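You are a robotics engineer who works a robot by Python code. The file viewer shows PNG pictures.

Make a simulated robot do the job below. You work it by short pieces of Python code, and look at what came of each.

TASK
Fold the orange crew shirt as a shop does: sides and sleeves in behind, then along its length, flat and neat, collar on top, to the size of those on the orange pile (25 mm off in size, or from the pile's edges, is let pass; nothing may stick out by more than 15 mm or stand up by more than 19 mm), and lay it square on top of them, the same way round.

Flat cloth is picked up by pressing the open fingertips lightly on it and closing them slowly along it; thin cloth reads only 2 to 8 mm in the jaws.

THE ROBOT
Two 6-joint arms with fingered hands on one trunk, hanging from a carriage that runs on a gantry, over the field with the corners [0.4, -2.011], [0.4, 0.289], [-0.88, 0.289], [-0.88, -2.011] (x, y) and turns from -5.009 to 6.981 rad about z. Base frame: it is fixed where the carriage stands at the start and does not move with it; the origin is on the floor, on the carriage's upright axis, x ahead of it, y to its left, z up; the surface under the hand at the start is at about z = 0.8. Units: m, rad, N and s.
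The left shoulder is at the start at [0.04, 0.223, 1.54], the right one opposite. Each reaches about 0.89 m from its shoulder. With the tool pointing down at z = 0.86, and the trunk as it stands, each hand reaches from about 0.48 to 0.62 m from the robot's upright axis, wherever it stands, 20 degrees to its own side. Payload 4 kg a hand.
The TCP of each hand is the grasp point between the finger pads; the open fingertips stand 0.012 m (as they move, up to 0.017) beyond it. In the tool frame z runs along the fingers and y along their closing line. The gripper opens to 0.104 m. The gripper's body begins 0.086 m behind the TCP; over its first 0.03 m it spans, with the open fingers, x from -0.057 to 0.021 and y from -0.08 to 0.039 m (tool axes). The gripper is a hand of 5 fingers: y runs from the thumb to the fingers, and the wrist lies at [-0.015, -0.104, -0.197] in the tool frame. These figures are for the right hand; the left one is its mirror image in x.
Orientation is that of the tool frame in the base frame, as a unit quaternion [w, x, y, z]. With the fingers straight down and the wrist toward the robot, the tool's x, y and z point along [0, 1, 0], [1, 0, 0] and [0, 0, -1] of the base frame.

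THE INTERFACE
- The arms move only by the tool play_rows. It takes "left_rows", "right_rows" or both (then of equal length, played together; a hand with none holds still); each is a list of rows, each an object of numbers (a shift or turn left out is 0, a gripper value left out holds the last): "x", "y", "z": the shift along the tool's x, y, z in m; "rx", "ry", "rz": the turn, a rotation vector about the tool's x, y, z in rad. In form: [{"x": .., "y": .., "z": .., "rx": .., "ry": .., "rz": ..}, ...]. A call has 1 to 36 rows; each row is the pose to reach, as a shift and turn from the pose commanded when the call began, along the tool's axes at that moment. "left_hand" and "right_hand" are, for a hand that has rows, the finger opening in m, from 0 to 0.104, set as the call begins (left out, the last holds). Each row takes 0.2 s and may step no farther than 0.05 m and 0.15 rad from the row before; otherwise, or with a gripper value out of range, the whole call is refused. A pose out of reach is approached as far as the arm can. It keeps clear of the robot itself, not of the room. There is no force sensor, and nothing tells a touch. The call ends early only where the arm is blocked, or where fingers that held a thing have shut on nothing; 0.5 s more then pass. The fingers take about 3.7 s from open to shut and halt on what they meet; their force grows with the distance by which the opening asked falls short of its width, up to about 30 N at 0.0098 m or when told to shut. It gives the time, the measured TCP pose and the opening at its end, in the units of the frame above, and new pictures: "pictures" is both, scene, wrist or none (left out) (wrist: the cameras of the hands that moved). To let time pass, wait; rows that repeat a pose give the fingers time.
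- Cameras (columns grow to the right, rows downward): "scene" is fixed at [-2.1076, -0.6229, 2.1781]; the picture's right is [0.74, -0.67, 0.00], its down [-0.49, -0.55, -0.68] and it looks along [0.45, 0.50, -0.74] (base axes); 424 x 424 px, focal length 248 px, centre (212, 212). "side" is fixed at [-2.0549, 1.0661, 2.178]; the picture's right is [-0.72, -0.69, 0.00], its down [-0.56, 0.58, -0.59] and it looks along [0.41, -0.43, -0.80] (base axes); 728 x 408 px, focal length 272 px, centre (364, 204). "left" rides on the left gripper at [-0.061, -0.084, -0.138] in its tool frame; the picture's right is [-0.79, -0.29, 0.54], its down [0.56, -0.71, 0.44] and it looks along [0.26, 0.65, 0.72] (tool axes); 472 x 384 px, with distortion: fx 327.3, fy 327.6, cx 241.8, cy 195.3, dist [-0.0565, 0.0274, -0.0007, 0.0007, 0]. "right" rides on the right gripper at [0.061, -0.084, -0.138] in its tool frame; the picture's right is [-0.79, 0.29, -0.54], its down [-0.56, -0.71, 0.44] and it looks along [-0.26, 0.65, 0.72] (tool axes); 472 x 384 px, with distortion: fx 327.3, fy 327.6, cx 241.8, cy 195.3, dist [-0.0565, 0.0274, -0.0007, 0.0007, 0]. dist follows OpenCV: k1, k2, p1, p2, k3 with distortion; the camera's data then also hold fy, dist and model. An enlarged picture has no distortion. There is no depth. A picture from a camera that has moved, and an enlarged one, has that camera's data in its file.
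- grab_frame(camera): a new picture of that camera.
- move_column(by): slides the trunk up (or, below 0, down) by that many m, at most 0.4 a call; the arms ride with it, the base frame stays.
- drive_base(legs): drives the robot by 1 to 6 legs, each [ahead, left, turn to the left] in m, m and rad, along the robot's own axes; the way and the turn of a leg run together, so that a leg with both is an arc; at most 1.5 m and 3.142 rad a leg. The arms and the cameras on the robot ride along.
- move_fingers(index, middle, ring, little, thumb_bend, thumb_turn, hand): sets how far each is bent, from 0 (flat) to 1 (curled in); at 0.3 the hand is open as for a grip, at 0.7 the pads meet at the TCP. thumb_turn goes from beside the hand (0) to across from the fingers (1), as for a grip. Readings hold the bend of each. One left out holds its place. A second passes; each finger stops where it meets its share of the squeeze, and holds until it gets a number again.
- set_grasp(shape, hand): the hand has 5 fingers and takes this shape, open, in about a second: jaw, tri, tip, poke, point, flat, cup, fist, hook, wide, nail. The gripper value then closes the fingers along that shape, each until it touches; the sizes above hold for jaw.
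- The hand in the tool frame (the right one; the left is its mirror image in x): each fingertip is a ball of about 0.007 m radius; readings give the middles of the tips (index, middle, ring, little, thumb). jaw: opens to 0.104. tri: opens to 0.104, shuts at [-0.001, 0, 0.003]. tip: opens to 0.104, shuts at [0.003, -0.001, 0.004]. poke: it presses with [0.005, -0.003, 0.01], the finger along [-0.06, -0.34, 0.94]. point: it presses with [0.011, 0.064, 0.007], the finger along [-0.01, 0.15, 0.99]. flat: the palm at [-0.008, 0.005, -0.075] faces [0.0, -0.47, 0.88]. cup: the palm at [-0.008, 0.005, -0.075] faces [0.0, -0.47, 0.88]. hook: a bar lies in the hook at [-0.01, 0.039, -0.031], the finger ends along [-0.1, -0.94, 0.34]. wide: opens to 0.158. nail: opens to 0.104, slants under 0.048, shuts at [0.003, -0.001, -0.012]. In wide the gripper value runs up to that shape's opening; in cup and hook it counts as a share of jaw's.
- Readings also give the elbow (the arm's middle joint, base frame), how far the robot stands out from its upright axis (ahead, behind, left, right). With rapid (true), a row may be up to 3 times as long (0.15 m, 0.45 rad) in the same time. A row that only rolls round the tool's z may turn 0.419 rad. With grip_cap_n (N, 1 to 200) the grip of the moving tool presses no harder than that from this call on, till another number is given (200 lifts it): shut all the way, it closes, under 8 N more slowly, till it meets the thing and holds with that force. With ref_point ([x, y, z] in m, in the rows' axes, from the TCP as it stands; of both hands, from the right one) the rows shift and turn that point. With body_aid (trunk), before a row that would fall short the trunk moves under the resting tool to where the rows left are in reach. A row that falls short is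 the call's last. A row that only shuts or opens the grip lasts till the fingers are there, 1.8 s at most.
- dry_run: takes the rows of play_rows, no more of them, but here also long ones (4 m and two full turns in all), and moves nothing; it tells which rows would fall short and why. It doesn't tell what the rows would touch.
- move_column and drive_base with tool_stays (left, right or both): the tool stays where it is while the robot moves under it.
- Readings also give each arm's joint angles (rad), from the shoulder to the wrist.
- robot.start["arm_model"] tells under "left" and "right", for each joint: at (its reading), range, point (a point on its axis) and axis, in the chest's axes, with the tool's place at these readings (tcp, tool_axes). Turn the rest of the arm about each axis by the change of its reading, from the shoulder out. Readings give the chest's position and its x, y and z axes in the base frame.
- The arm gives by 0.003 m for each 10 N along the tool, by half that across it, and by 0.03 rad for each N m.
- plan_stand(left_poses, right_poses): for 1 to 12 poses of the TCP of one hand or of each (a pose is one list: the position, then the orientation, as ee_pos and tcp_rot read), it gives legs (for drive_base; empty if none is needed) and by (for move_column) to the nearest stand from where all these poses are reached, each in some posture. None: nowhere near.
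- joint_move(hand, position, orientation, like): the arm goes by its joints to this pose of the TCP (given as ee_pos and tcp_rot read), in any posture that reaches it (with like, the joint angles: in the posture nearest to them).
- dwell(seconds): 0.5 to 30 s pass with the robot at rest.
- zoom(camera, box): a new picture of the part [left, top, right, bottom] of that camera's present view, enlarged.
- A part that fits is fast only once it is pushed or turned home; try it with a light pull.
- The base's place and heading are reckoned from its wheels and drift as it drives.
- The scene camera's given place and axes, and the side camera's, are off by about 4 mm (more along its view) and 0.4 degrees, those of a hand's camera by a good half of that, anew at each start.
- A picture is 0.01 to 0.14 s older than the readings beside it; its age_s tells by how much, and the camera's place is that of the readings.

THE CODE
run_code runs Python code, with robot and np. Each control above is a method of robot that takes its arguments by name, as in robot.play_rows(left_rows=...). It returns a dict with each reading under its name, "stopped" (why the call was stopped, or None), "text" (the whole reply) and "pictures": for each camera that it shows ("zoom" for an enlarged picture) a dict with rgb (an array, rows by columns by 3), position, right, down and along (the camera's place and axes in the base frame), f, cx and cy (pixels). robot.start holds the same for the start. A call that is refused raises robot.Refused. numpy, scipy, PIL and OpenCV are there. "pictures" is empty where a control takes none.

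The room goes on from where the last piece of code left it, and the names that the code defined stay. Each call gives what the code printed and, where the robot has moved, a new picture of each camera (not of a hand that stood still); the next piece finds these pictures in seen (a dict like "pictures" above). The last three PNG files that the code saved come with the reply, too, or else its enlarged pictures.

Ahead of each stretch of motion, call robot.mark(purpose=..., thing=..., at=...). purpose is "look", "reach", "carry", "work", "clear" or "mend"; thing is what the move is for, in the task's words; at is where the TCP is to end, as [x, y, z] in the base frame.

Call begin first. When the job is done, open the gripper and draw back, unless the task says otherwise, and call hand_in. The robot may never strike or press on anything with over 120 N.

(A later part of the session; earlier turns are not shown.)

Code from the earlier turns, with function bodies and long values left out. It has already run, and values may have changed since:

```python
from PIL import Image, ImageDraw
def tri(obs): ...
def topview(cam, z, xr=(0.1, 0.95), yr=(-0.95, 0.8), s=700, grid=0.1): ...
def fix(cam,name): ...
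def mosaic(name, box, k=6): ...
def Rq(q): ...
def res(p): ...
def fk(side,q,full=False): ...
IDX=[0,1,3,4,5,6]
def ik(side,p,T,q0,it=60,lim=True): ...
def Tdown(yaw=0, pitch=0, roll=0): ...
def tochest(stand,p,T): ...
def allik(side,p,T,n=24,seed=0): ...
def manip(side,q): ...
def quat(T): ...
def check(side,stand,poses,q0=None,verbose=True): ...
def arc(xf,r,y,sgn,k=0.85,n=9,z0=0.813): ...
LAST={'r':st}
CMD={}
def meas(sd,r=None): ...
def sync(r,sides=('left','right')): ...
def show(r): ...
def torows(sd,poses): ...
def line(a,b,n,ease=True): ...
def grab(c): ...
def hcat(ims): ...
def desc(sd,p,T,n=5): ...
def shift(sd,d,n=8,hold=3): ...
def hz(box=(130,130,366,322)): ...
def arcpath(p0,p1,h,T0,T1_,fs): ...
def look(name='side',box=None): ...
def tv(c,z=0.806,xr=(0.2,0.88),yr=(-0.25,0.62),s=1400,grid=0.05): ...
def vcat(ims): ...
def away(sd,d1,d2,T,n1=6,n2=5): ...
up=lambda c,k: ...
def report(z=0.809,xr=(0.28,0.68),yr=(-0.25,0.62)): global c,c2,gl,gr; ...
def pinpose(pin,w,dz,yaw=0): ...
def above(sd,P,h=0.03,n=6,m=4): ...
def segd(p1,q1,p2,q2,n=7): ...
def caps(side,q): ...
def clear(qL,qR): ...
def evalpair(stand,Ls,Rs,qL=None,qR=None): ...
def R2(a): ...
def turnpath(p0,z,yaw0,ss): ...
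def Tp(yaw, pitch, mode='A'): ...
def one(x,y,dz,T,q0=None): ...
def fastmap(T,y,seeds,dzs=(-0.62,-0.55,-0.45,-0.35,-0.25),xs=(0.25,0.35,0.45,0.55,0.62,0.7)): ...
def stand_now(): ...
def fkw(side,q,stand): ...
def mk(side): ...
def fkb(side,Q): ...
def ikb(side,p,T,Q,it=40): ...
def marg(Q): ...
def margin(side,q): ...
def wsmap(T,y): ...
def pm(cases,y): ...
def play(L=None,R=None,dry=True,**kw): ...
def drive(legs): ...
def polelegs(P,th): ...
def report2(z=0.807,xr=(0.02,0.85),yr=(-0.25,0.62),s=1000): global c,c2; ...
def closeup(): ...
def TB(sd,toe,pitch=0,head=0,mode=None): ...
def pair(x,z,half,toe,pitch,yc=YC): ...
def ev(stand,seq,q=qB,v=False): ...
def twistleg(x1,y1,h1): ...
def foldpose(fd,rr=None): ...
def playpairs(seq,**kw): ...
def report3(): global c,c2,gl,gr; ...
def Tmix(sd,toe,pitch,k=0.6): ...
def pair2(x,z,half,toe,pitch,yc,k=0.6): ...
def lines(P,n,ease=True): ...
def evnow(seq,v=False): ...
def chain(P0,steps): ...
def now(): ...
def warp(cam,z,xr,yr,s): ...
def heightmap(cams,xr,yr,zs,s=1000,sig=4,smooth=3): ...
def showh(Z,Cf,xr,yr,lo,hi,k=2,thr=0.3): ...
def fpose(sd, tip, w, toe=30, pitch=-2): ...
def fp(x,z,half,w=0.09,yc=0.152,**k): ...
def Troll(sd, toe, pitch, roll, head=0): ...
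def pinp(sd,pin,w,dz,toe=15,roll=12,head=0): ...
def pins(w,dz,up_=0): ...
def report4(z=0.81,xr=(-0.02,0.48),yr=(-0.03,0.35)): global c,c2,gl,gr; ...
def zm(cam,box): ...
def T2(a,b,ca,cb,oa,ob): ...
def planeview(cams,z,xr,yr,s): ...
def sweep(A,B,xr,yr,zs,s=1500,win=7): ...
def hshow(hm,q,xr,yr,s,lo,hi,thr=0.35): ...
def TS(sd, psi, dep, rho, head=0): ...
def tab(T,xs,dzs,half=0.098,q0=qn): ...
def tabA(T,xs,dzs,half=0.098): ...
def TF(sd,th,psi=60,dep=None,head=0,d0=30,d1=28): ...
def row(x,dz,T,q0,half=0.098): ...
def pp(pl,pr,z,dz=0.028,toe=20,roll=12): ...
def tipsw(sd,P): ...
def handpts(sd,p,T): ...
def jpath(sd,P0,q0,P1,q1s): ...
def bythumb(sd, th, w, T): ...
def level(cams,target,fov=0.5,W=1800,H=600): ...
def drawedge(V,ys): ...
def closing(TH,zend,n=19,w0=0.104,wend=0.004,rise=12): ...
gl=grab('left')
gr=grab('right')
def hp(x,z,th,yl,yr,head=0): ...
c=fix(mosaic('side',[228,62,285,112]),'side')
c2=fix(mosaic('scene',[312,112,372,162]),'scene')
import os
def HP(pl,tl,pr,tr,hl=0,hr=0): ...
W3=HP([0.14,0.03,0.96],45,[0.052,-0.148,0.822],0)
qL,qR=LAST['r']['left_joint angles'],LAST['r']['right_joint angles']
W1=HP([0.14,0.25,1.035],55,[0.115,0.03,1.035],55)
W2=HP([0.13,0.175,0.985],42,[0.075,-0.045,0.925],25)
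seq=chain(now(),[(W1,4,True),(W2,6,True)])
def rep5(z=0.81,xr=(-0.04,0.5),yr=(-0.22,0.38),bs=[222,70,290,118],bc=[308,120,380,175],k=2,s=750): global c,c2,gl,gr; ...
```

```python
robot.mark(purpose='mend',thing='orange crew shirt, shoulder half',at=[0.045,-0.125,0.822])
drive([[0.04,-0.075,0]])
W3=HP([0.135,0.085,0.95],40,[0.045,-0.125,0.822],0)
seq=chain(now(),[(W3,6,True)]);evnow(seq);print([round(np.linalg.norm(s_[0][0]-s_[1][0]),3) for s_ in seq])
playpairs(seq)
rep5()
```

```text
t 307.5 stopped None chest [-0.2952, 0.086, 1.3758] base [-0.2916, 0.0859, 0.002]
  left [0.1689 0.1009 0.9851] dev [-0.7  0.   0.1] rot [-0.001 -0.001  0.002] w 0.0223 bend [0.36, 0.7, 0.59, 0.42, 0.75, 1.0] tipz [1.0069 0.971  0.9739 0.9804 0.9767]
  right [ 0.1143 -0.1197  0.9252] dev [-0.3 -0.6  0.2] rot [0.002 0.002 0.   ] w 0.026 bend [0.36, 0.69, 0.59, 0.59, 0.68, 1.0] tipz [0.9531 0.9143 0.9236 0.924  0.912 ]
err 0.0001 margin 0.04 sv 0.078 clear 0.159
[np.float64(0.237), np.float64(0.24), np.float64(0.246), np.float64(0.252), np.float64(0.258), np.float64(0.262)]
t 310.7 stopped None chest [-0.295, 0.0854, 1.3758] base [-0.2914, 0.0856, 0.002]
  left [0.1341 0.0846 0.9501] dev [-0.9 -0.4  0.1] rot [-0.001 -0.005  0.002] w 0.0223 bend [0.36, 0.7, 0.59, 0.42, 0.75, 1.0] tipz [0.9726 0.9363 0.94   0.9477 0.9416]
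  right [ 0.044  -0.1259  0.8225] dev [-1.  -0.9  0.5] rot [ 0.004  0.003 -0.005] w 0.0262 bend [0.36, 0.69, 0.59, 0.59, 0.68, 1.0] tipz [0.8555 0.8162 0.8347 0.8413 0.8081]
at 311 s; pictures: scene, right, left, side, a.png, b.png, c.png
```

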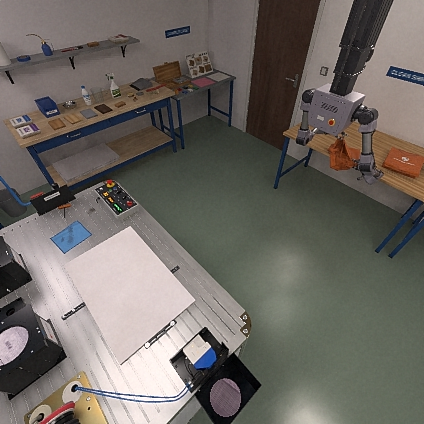

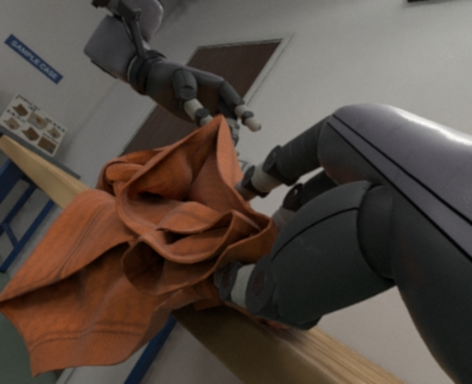

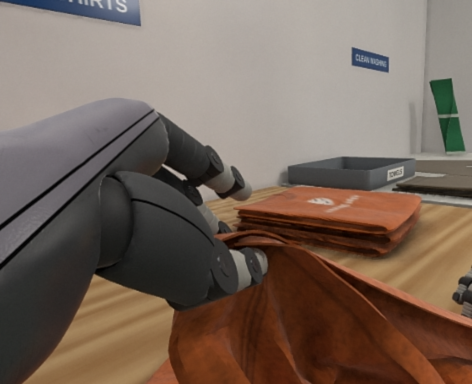

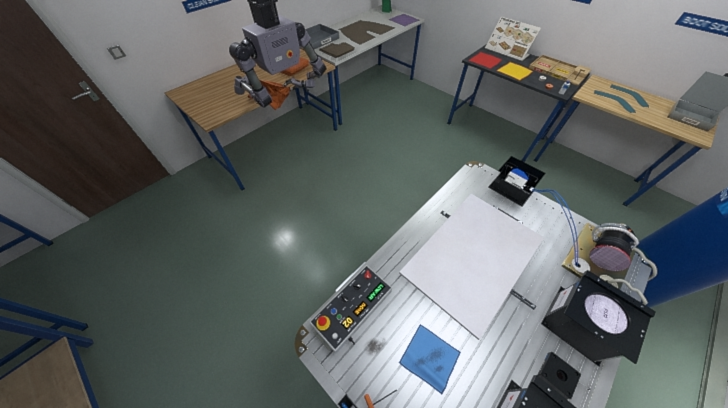

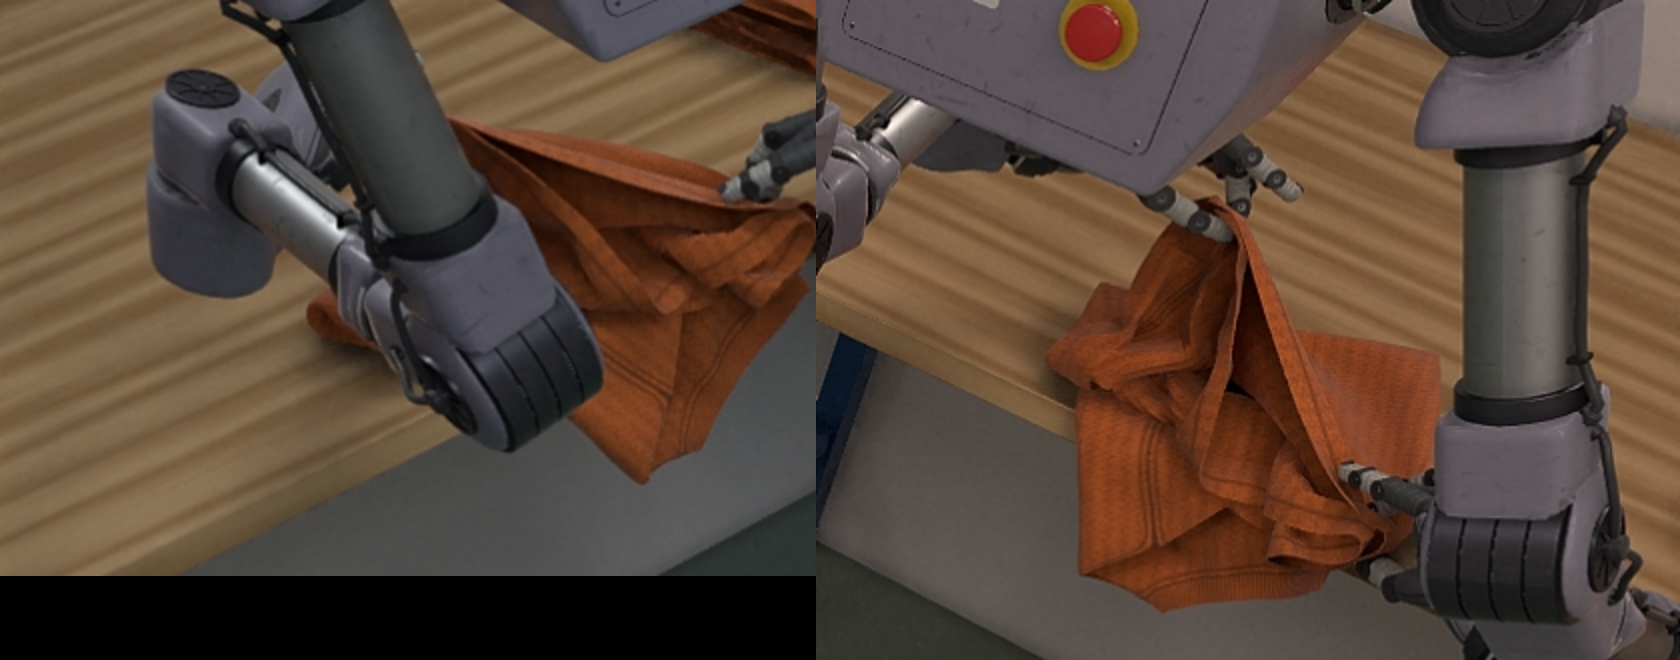

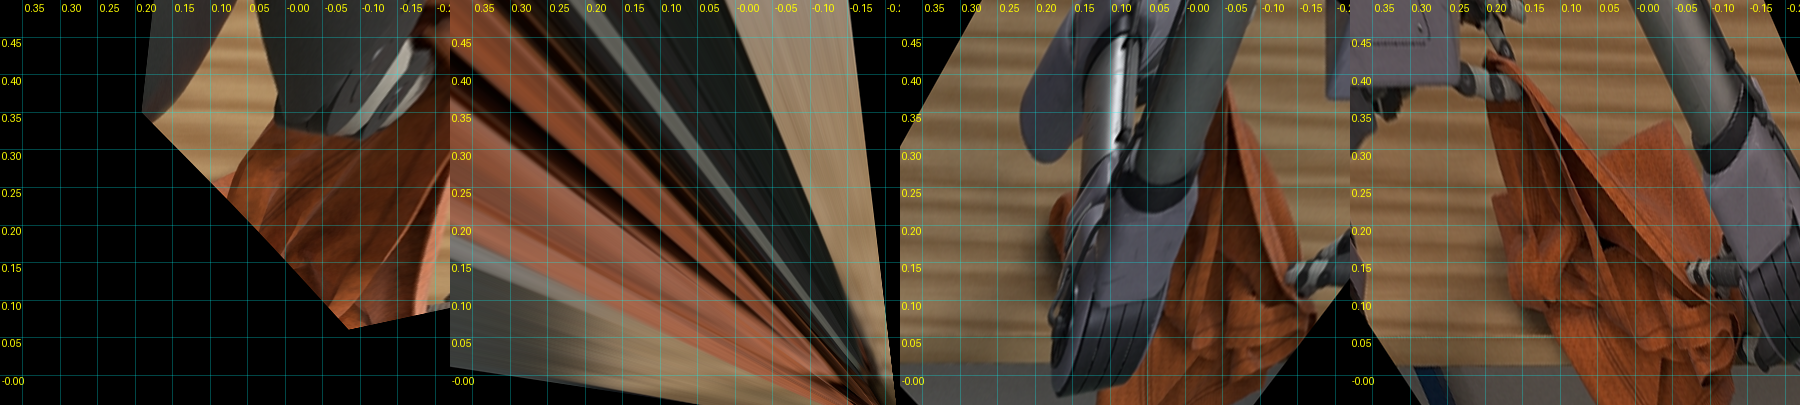

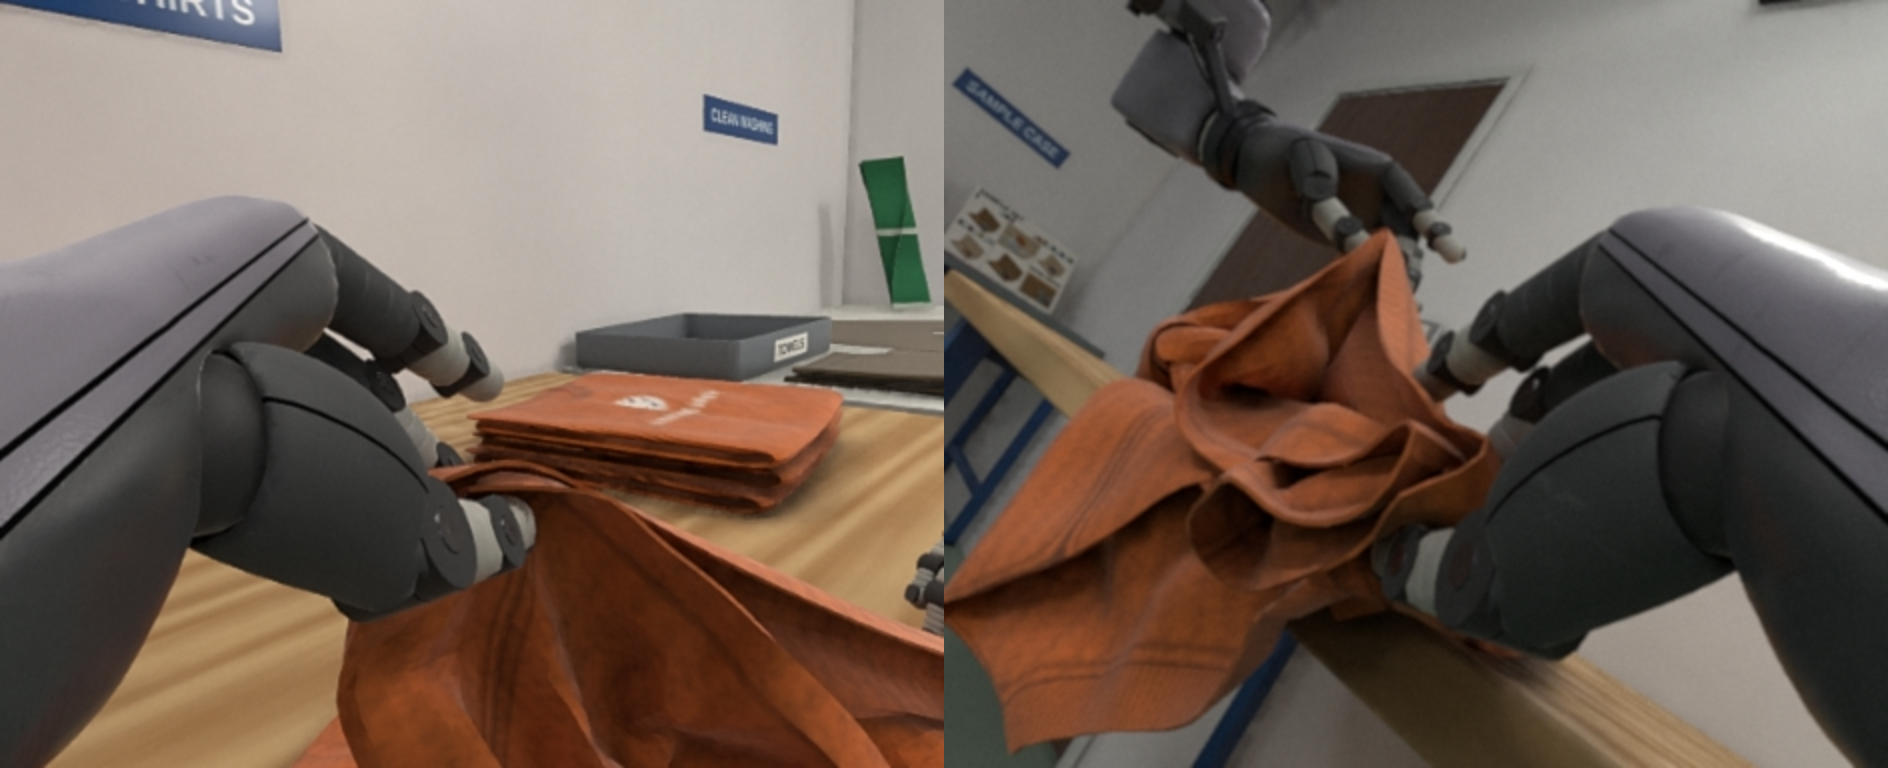

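```python
robot.mark(purpose='mend',thing='orange crew shirt, hem half',at=[0.22,0.17,1.08])
pR=(CMD['right'][0]+[0.004,0,-0.004],CMD['right'][1])
play(R=line(CMD['right'],pR,8),rh=0.065,grip_cap_n=200)
L1=(np.array([0.22,0.16,1.07]),TF('left',75))
play(L=line(CMD['left'],L1,8))
rep5(bs=[232,70,300,118])
```

```text
t 313.9 stopped None chest [-0.2948, 0.0854, 1.3758] base [-0.2914, 0.0856, 0.002]
  left [0.1343 0.0846 0.9503] dev [-0.7 -0.4  0.3] rot [-0.001 -0.005  0.002] w 0.0223 bend [0.36, 0.7, 0.59, 0.42, 0.75, 1.0] tipz [0.9728 0.9365 0.9402 0.9479 0.9418]
  right [ 0.0483 -0.126   0.818 ] dev [-0.7 -1.   0. ] rot [ 0.005  0.004 -0.004] w 0.0649 bend [0.45, 0.45, 0.45, 0.46, 0.45, 0.99] tipz [0.8433 0.8429 0.8453 0.8503 0.7743]
t 316.3 stopped None chest [-0.295, 0.0854, 1.3758] base [-0.2914, 0.0856, 0.002]
  left [0.2184 0.1603 1.0708] dev [-1.6  0.3  0.8] rot [-0.002 -0.003  0.002] w 0.0223 bend [0.36, 0.7, 0.59, 0.42, 0.75, 1.0] tipz [1.0784 1.0531 1.0448 1.0359 1.0642]
  right [ 0.0481 -0.126   0.8179] dev [-0.9 -1.  -0.1] rot [ 0.002  0.005 -0.004] w 0.0649 bend [0.45, 0.45, 0.45, 0.46, 0.45, 0.99] tipz [0.8431 0.8428 0.8451 0.8502 0.7743]
at 317 s; pictures: scene, right, left, side, a.png, b.png, c.png
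```

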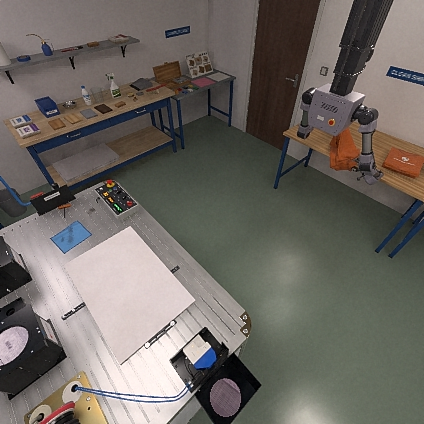

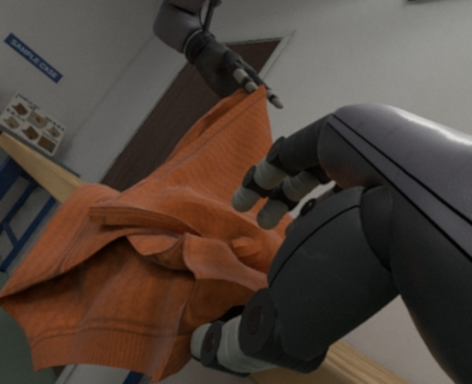

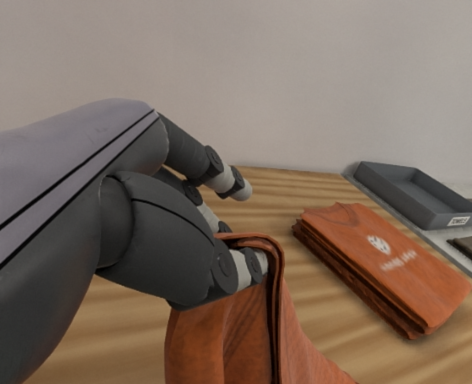

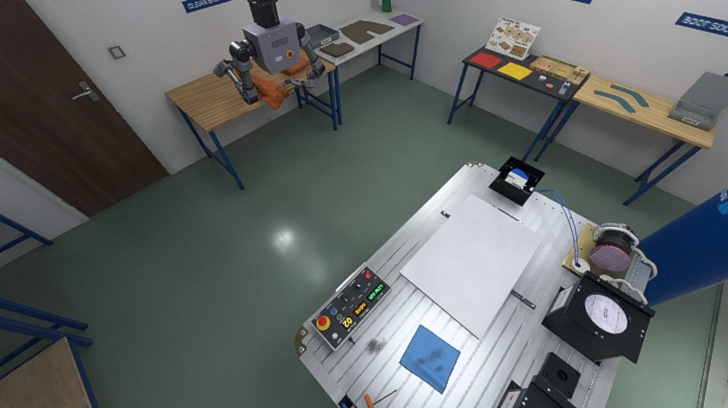

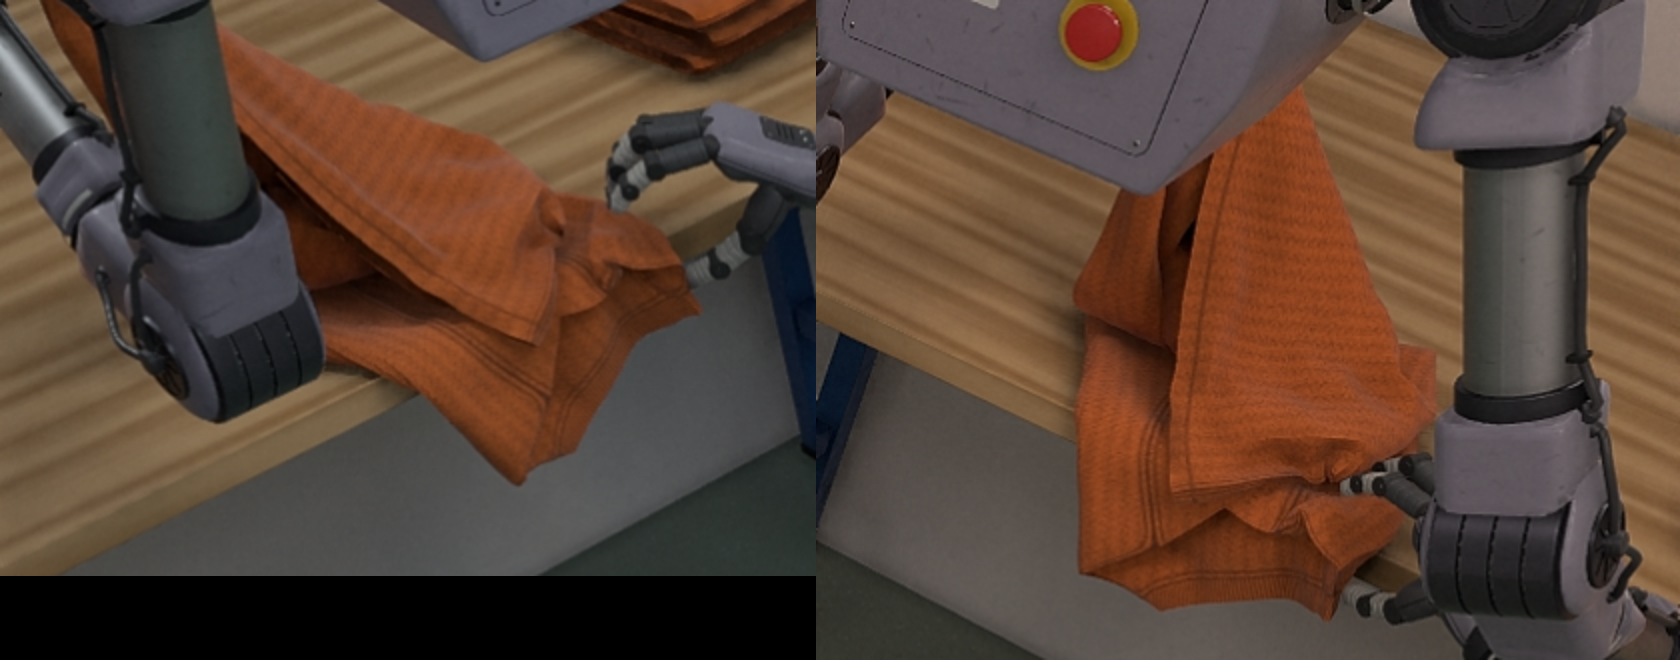

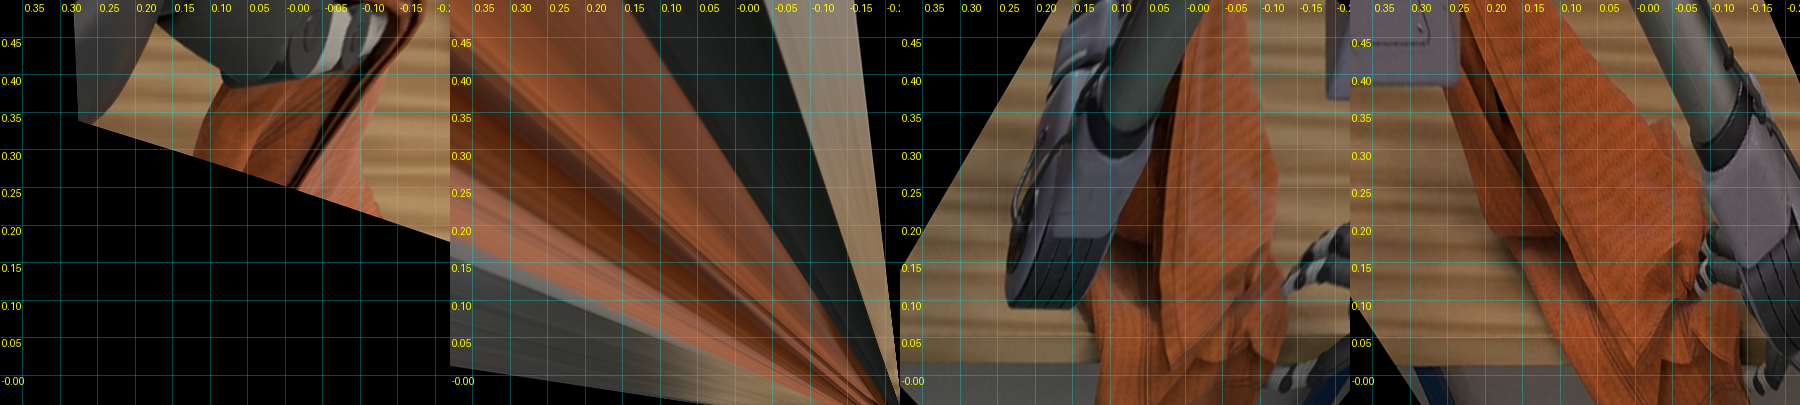

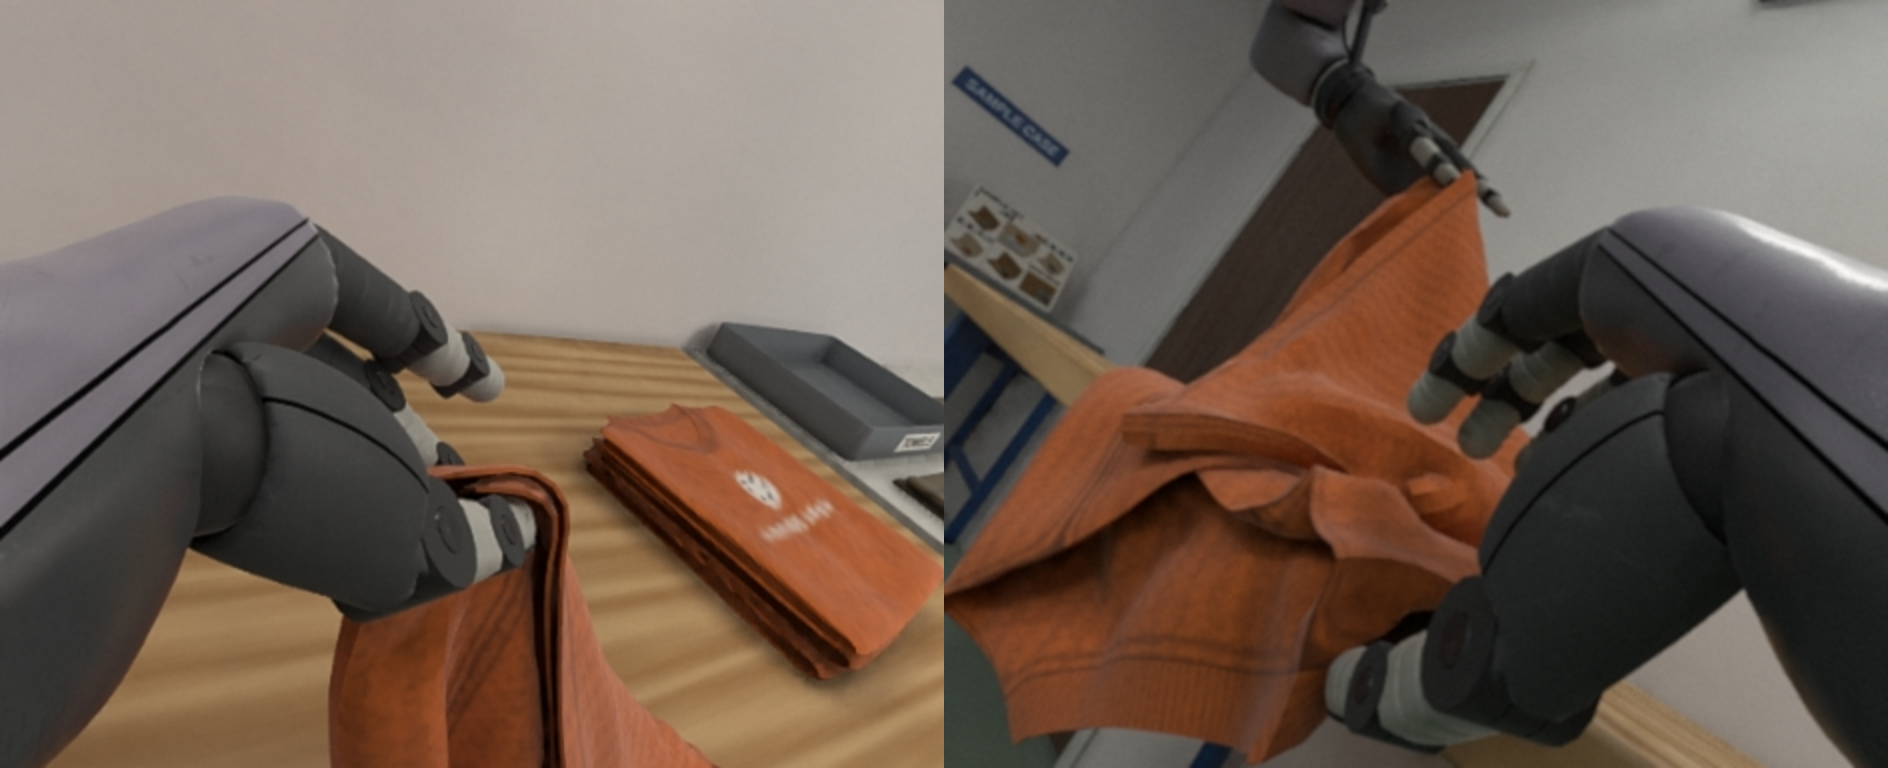

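```python
c=fix(mosaic('side',[255,80,298,115]),'side');c2=fix(mosaic('scene',[326,143,366,176]),'scene')
hcat([up(c,3.5),up(c2,3.5)]).save('a.png') if False else hcat([up(c,4),up(c2,4)]).save('a.png')
ZR=[gr]+[zm('right',b) for b in ([120,220,290,358],[0,190,170,328],[110,280,240,384],[0,280,130,384])]
VR=level(ZR,[0.03,-0.04,0.79],0.9,1500,1000)
drawedge(VR,np.arange(-0.16,0.2,0.02)).save('b.png')
```

```text
at 317 s; pictures: a.png, b.png
```

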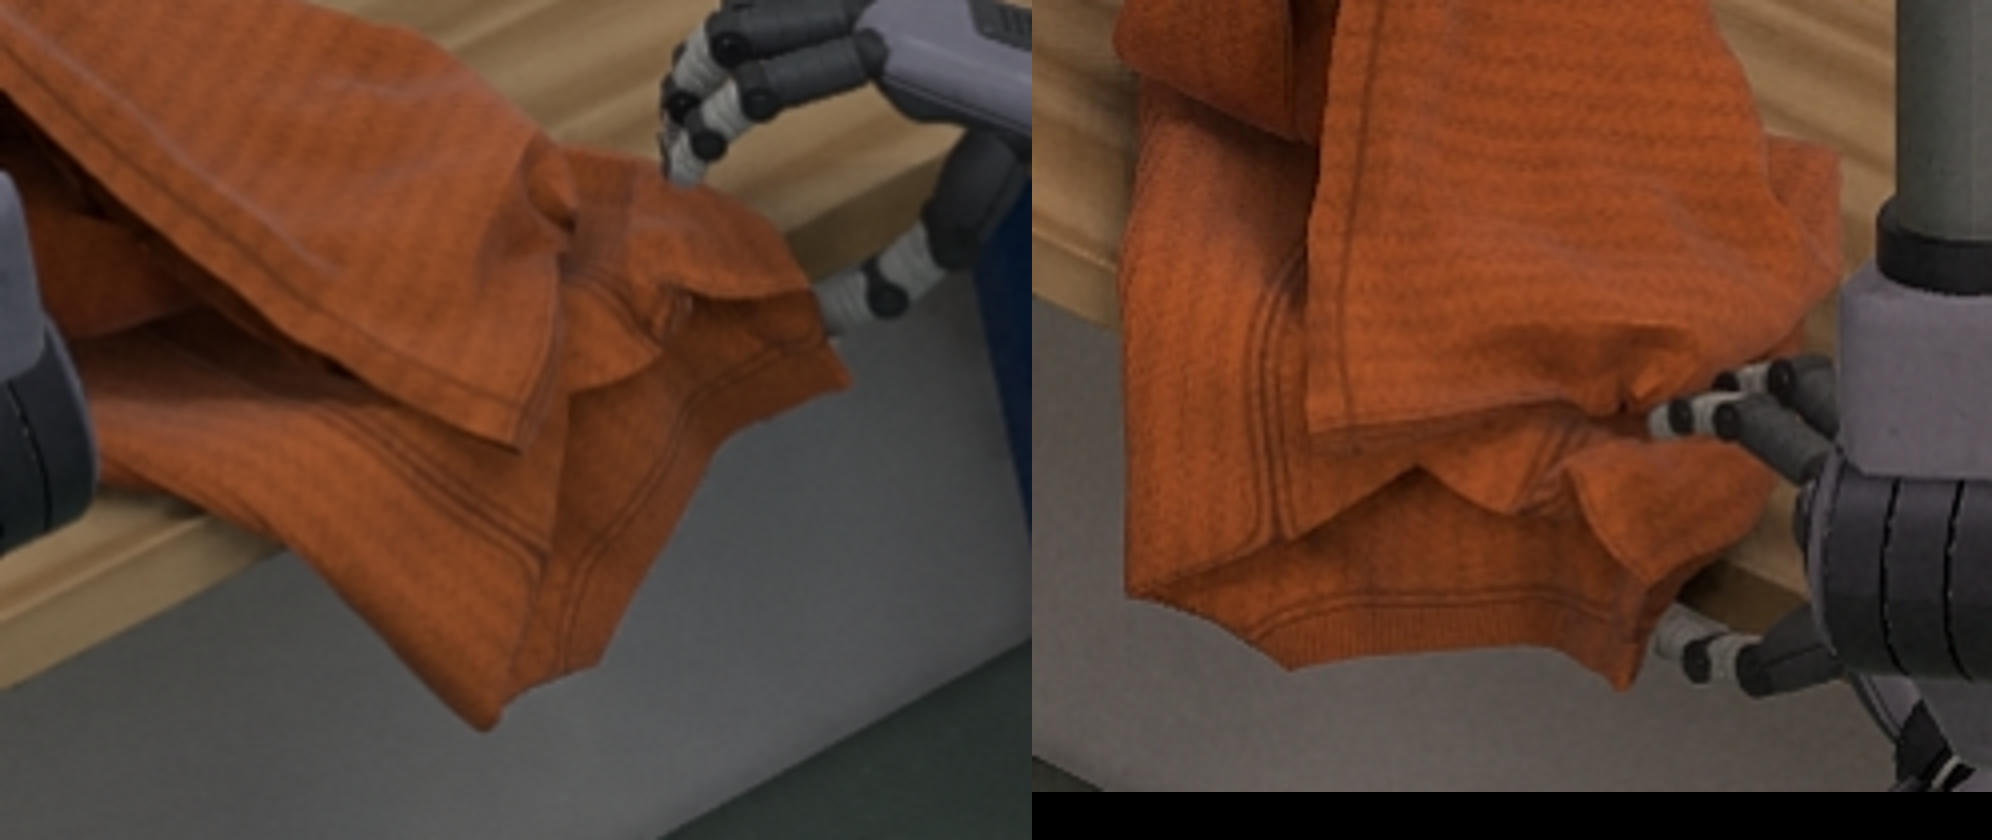

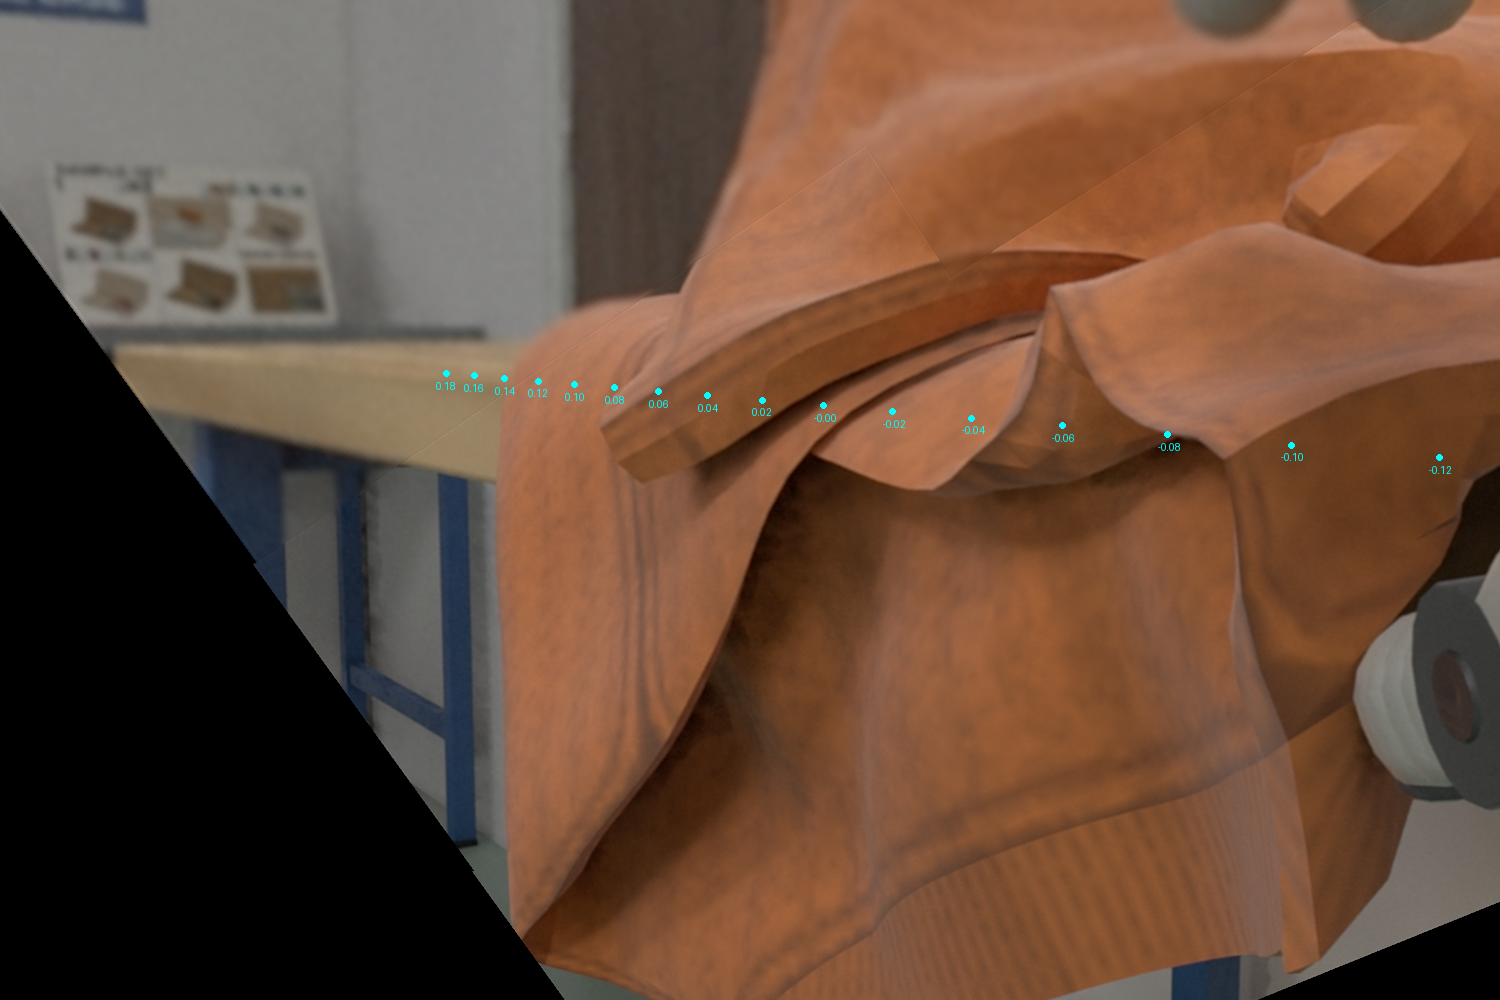

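```python
def t2(a,b,k=4,off=1032,v=None,V=None):
    obs=[(c,(a[0]/k,a[1]/k)),(c2,((b[0]-off)/k,b[1]/k))]
    if v:obs.append((V,v))
    p,e=tri(obs);return p.round(3),np.round(e,4)
for n,a,b,v in [('Lsh',(485,730),(1128,595),(520,945)),('Ltip',(598,665),(1290,668),None),('Rtip',(850,385),(1625,690),(1300,970)),('Rsh',(812,290),(1650,583),(1228,458)),('hemcorner',(518,450),(1312,432),(620,450)),('cross',(568,397),(1417,466),(815,452))]:
    print(n,*t2(a,b,v=v,V=VR))
c=fix(mosaic('side',[225,55,300,118]),'side');c2=fix(mosaic('scene',[315,115,385,178]),'scene')
hcat([topview(g,0.805,(-0.04,0.5),(-0.25,0.35),1400,0.05) for g in(c,c2)]).save('b.png')
```

```text
Lsh [0.033 0.05  0.695] [0.0014 0.0019 0.0011]
Ltip [ 0.058 -0.014  0.681] [0.0001 0.0001]
Rtip [ 0.031 -0.136  0.756] [0.0005 0.0009 0.0006]
Rsh [ 0.028 -0.127  0.802] [0.0011 0.0005 0.0006]
hemcorner [0.033 0.008 0.794] [0.0013 0.0016 0.0007]
cross [ 0.048 -0.028  0.793] [0.0008 0.0014 0.0017]
at 317 s; pictures: b.png
```

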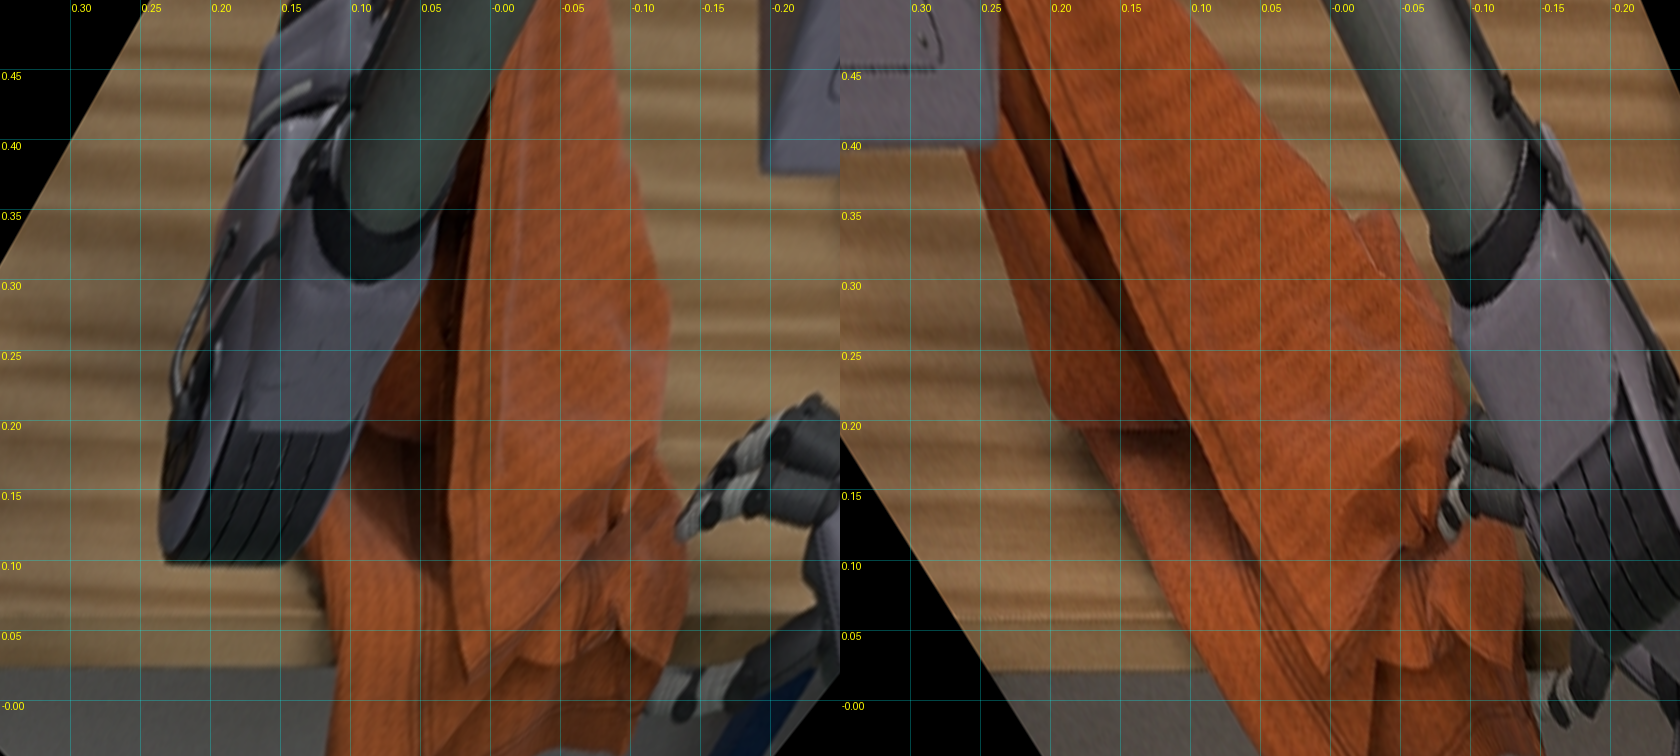

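```python
qL,qR=np.array(LAST['r']['left_joint angles']),np.array(LAST['r']['right_joint angles'])
PRc=(np.array([0.057,-0.11,0.818]),TF('right',0))
for st in [(-0.12,0.03,0,1.3757),(-0.06,0.0,0,1.3757),(-0.03,-0.02,0,1.3757),(-0.08,0.08,-0.3,1.3757)]:
    o=check('right',st,[PRc],qR,False)[0];print(st,'R e%.3f m%.2f'%o[:2],o[3][IDX].round(2))
    for p,th in [((0.62,0.13,1.02),110),((0.655,0.12,0.95),110),((0.66,0.12,0.88),125),((0.6,0.12,0.85),130)]:
        o=check('left',st,[(np.array(p),TF('left',th))],qL,False)[0];print('    ',p,th,'e%.3f m%.2f s%.3f'%o[:3],o[3][IDX].round(2))
```

```text
(-0.12, 0.03, 0, 1.3757) R e0.000 m0.50 [-0.57  0.36  1.45  2.36 -1.3  -2.34]
     (0.62, 0.13, 1.02) 110 e0.000 m0.38 s0.057 [ 0.87 -0.01  0.81  0.75 -1.04  0.46]
     (0.655, 0.12, 0.95) 110 e0.044 m0.37 s0.014 [ 0.98 -0.03  0.43  0.8  -0.81  0.31]
     (0.66, 0.12, 0.88) 125 e0.083 m0.34 s0.020 [ 0.91 -0.06  0.43  0.52 -0.81  0.63]
     (0.6, 0.12, 0.85) 130 e0.048 m0.32 s0.019 [ 0.85 -0.06  0.43  0.54 -0.82  0.62]
(-0.06, 0.0, 0, 1.3757) R e0.000 m0.46 [-0.69  0.29  1.49  2.33 -1.32 -2.42]
     (0.62, 0.13, 1.02) 110 e0.000 m0.34 s0.103 [ 0.61  0.04  1.26  0.74 -1.2   0.59]
     (0.655, 0.12, 0.95) 110 e0.000 m0.39 s0.044 [ 0.81  0.03  0.72  0.86 -0.95  0.31]
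     (0.66, 0.12, 0.88) 125 e0.030 m0.39 s0.016 [ 0.89 -0.01  0.43  0.69 -0.85  0.46]
     (0.6, 0.12, 0.85) 130 e0.000 m0.32 s0.036 [ 0.74 -0.02  0.6   0.65 -0.91  0.52]
(-0.03, -0.02, 0, 1.3757) R e0.000 m0.41 [-0.74  0.25  1.5   2.29 -1.33 -2.47]
     (0.62, 0.13, 1.02) 110 e0.000 m0.36 s0.114 [ 0.52  0.09  1.42  0.78 -1.25  0.63]
     (0.655, 0.12, 0.95) 110 e0.000 m0.37 s0.073 [ 0.65  0.06  0.99  0.84 -1.04  0.4 ]
     (0.66, 0.12, 0.88) 125 e0.001 m0.28 s0.000 [ 0.93  0.03  0.31  0.82 -0.84  0.31]
     (0.6, 0.12, 0.85) 130 e0.000 m0.29 s0.071 [ 0.56  0.01  0.91  0.64 -1.03  0.6 ]
(-0.08, 0.08, -0.3, 1.3757) R e0.000 m0.49 [-0.41  0.36  1.39  2.15 -1.51 -2.16]
     (0.62, 0.13, 1.02) 110 e0.000 m0.49 s0.114 [ 0.41  0.26  1.52  0.74 -1.09  0.88]
     (0.655, 0.12, 0.95) 110 e0.000 m0.48 s0.082 [ 0.54  0.21  1.13  0.81 -0.91  0.65]
     (0.66, 0.12, 0.88) 125 e0.000 m0.49 s0.047 [ 0.69  0.16  0.72  0.74 -0.85  0.67]
     (0.6, 0.12, 0.85) 130 e0.000 m0.38 s0.083 [ 0.46  0.14  1.03  0.62 -0.93  0.86]
at 317 s; pictures: none, as the robot has not moved
```

```python
robot.mark(purpose='mend',thing='orange crew shirt, right shoulder',at=[0.058,-0.11,0.818])
L1=(np.array([0.34,0.19,1.10]),TF('left',90))
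THr=np.array([0.055,-0.113,0.776])
R1=bythumb('right',[0.054,-0.145,0.772],0.065,TF('right',0));R2=bythumb('right',THr,0.065,TF('right',0))
Ls=line(CMD['left'],L1,9);Rs=line(CMD['right'],R1,5)+line(R1,R2,4)
evnow(list(zip(Ls,Rs)))
play(L=Ls,R=Rs)
rep5(bs=[232,70,300,118])
```

```text
err 0.0001 margin 0.21 sv 0.065 clear 0.326
t 319.1 stopped None chest [-0.295, 0.0854, 1.3758] base [-0.2914, 0.0856, 0.002]
  left [0.3391 0.1905 1.1004] dev [-0.9  0.5  0.4] rot [ 0.002  0.002 -0.003] w 0.0223 bend [0.36, 0.7, 0.59, 0.42, 0.75, 1.0] tipz [1.0992 1.0817 1.0696 1.0554 1.0944]
  right [ 0.063  -0.0981  0.8122] dev [-1.  -0.8 -0.1] rot [ 0.002  0.005 -0.004] w 0.0649 bend [0.45, 0.45, 0.45, 0.46, 0.45, 0.99] tipz [0.8374 0.8371 0.8394 0.8445 0.7686]
at 320 s; pictures: scene, right, left, side, a.png, b.png, c.png
```

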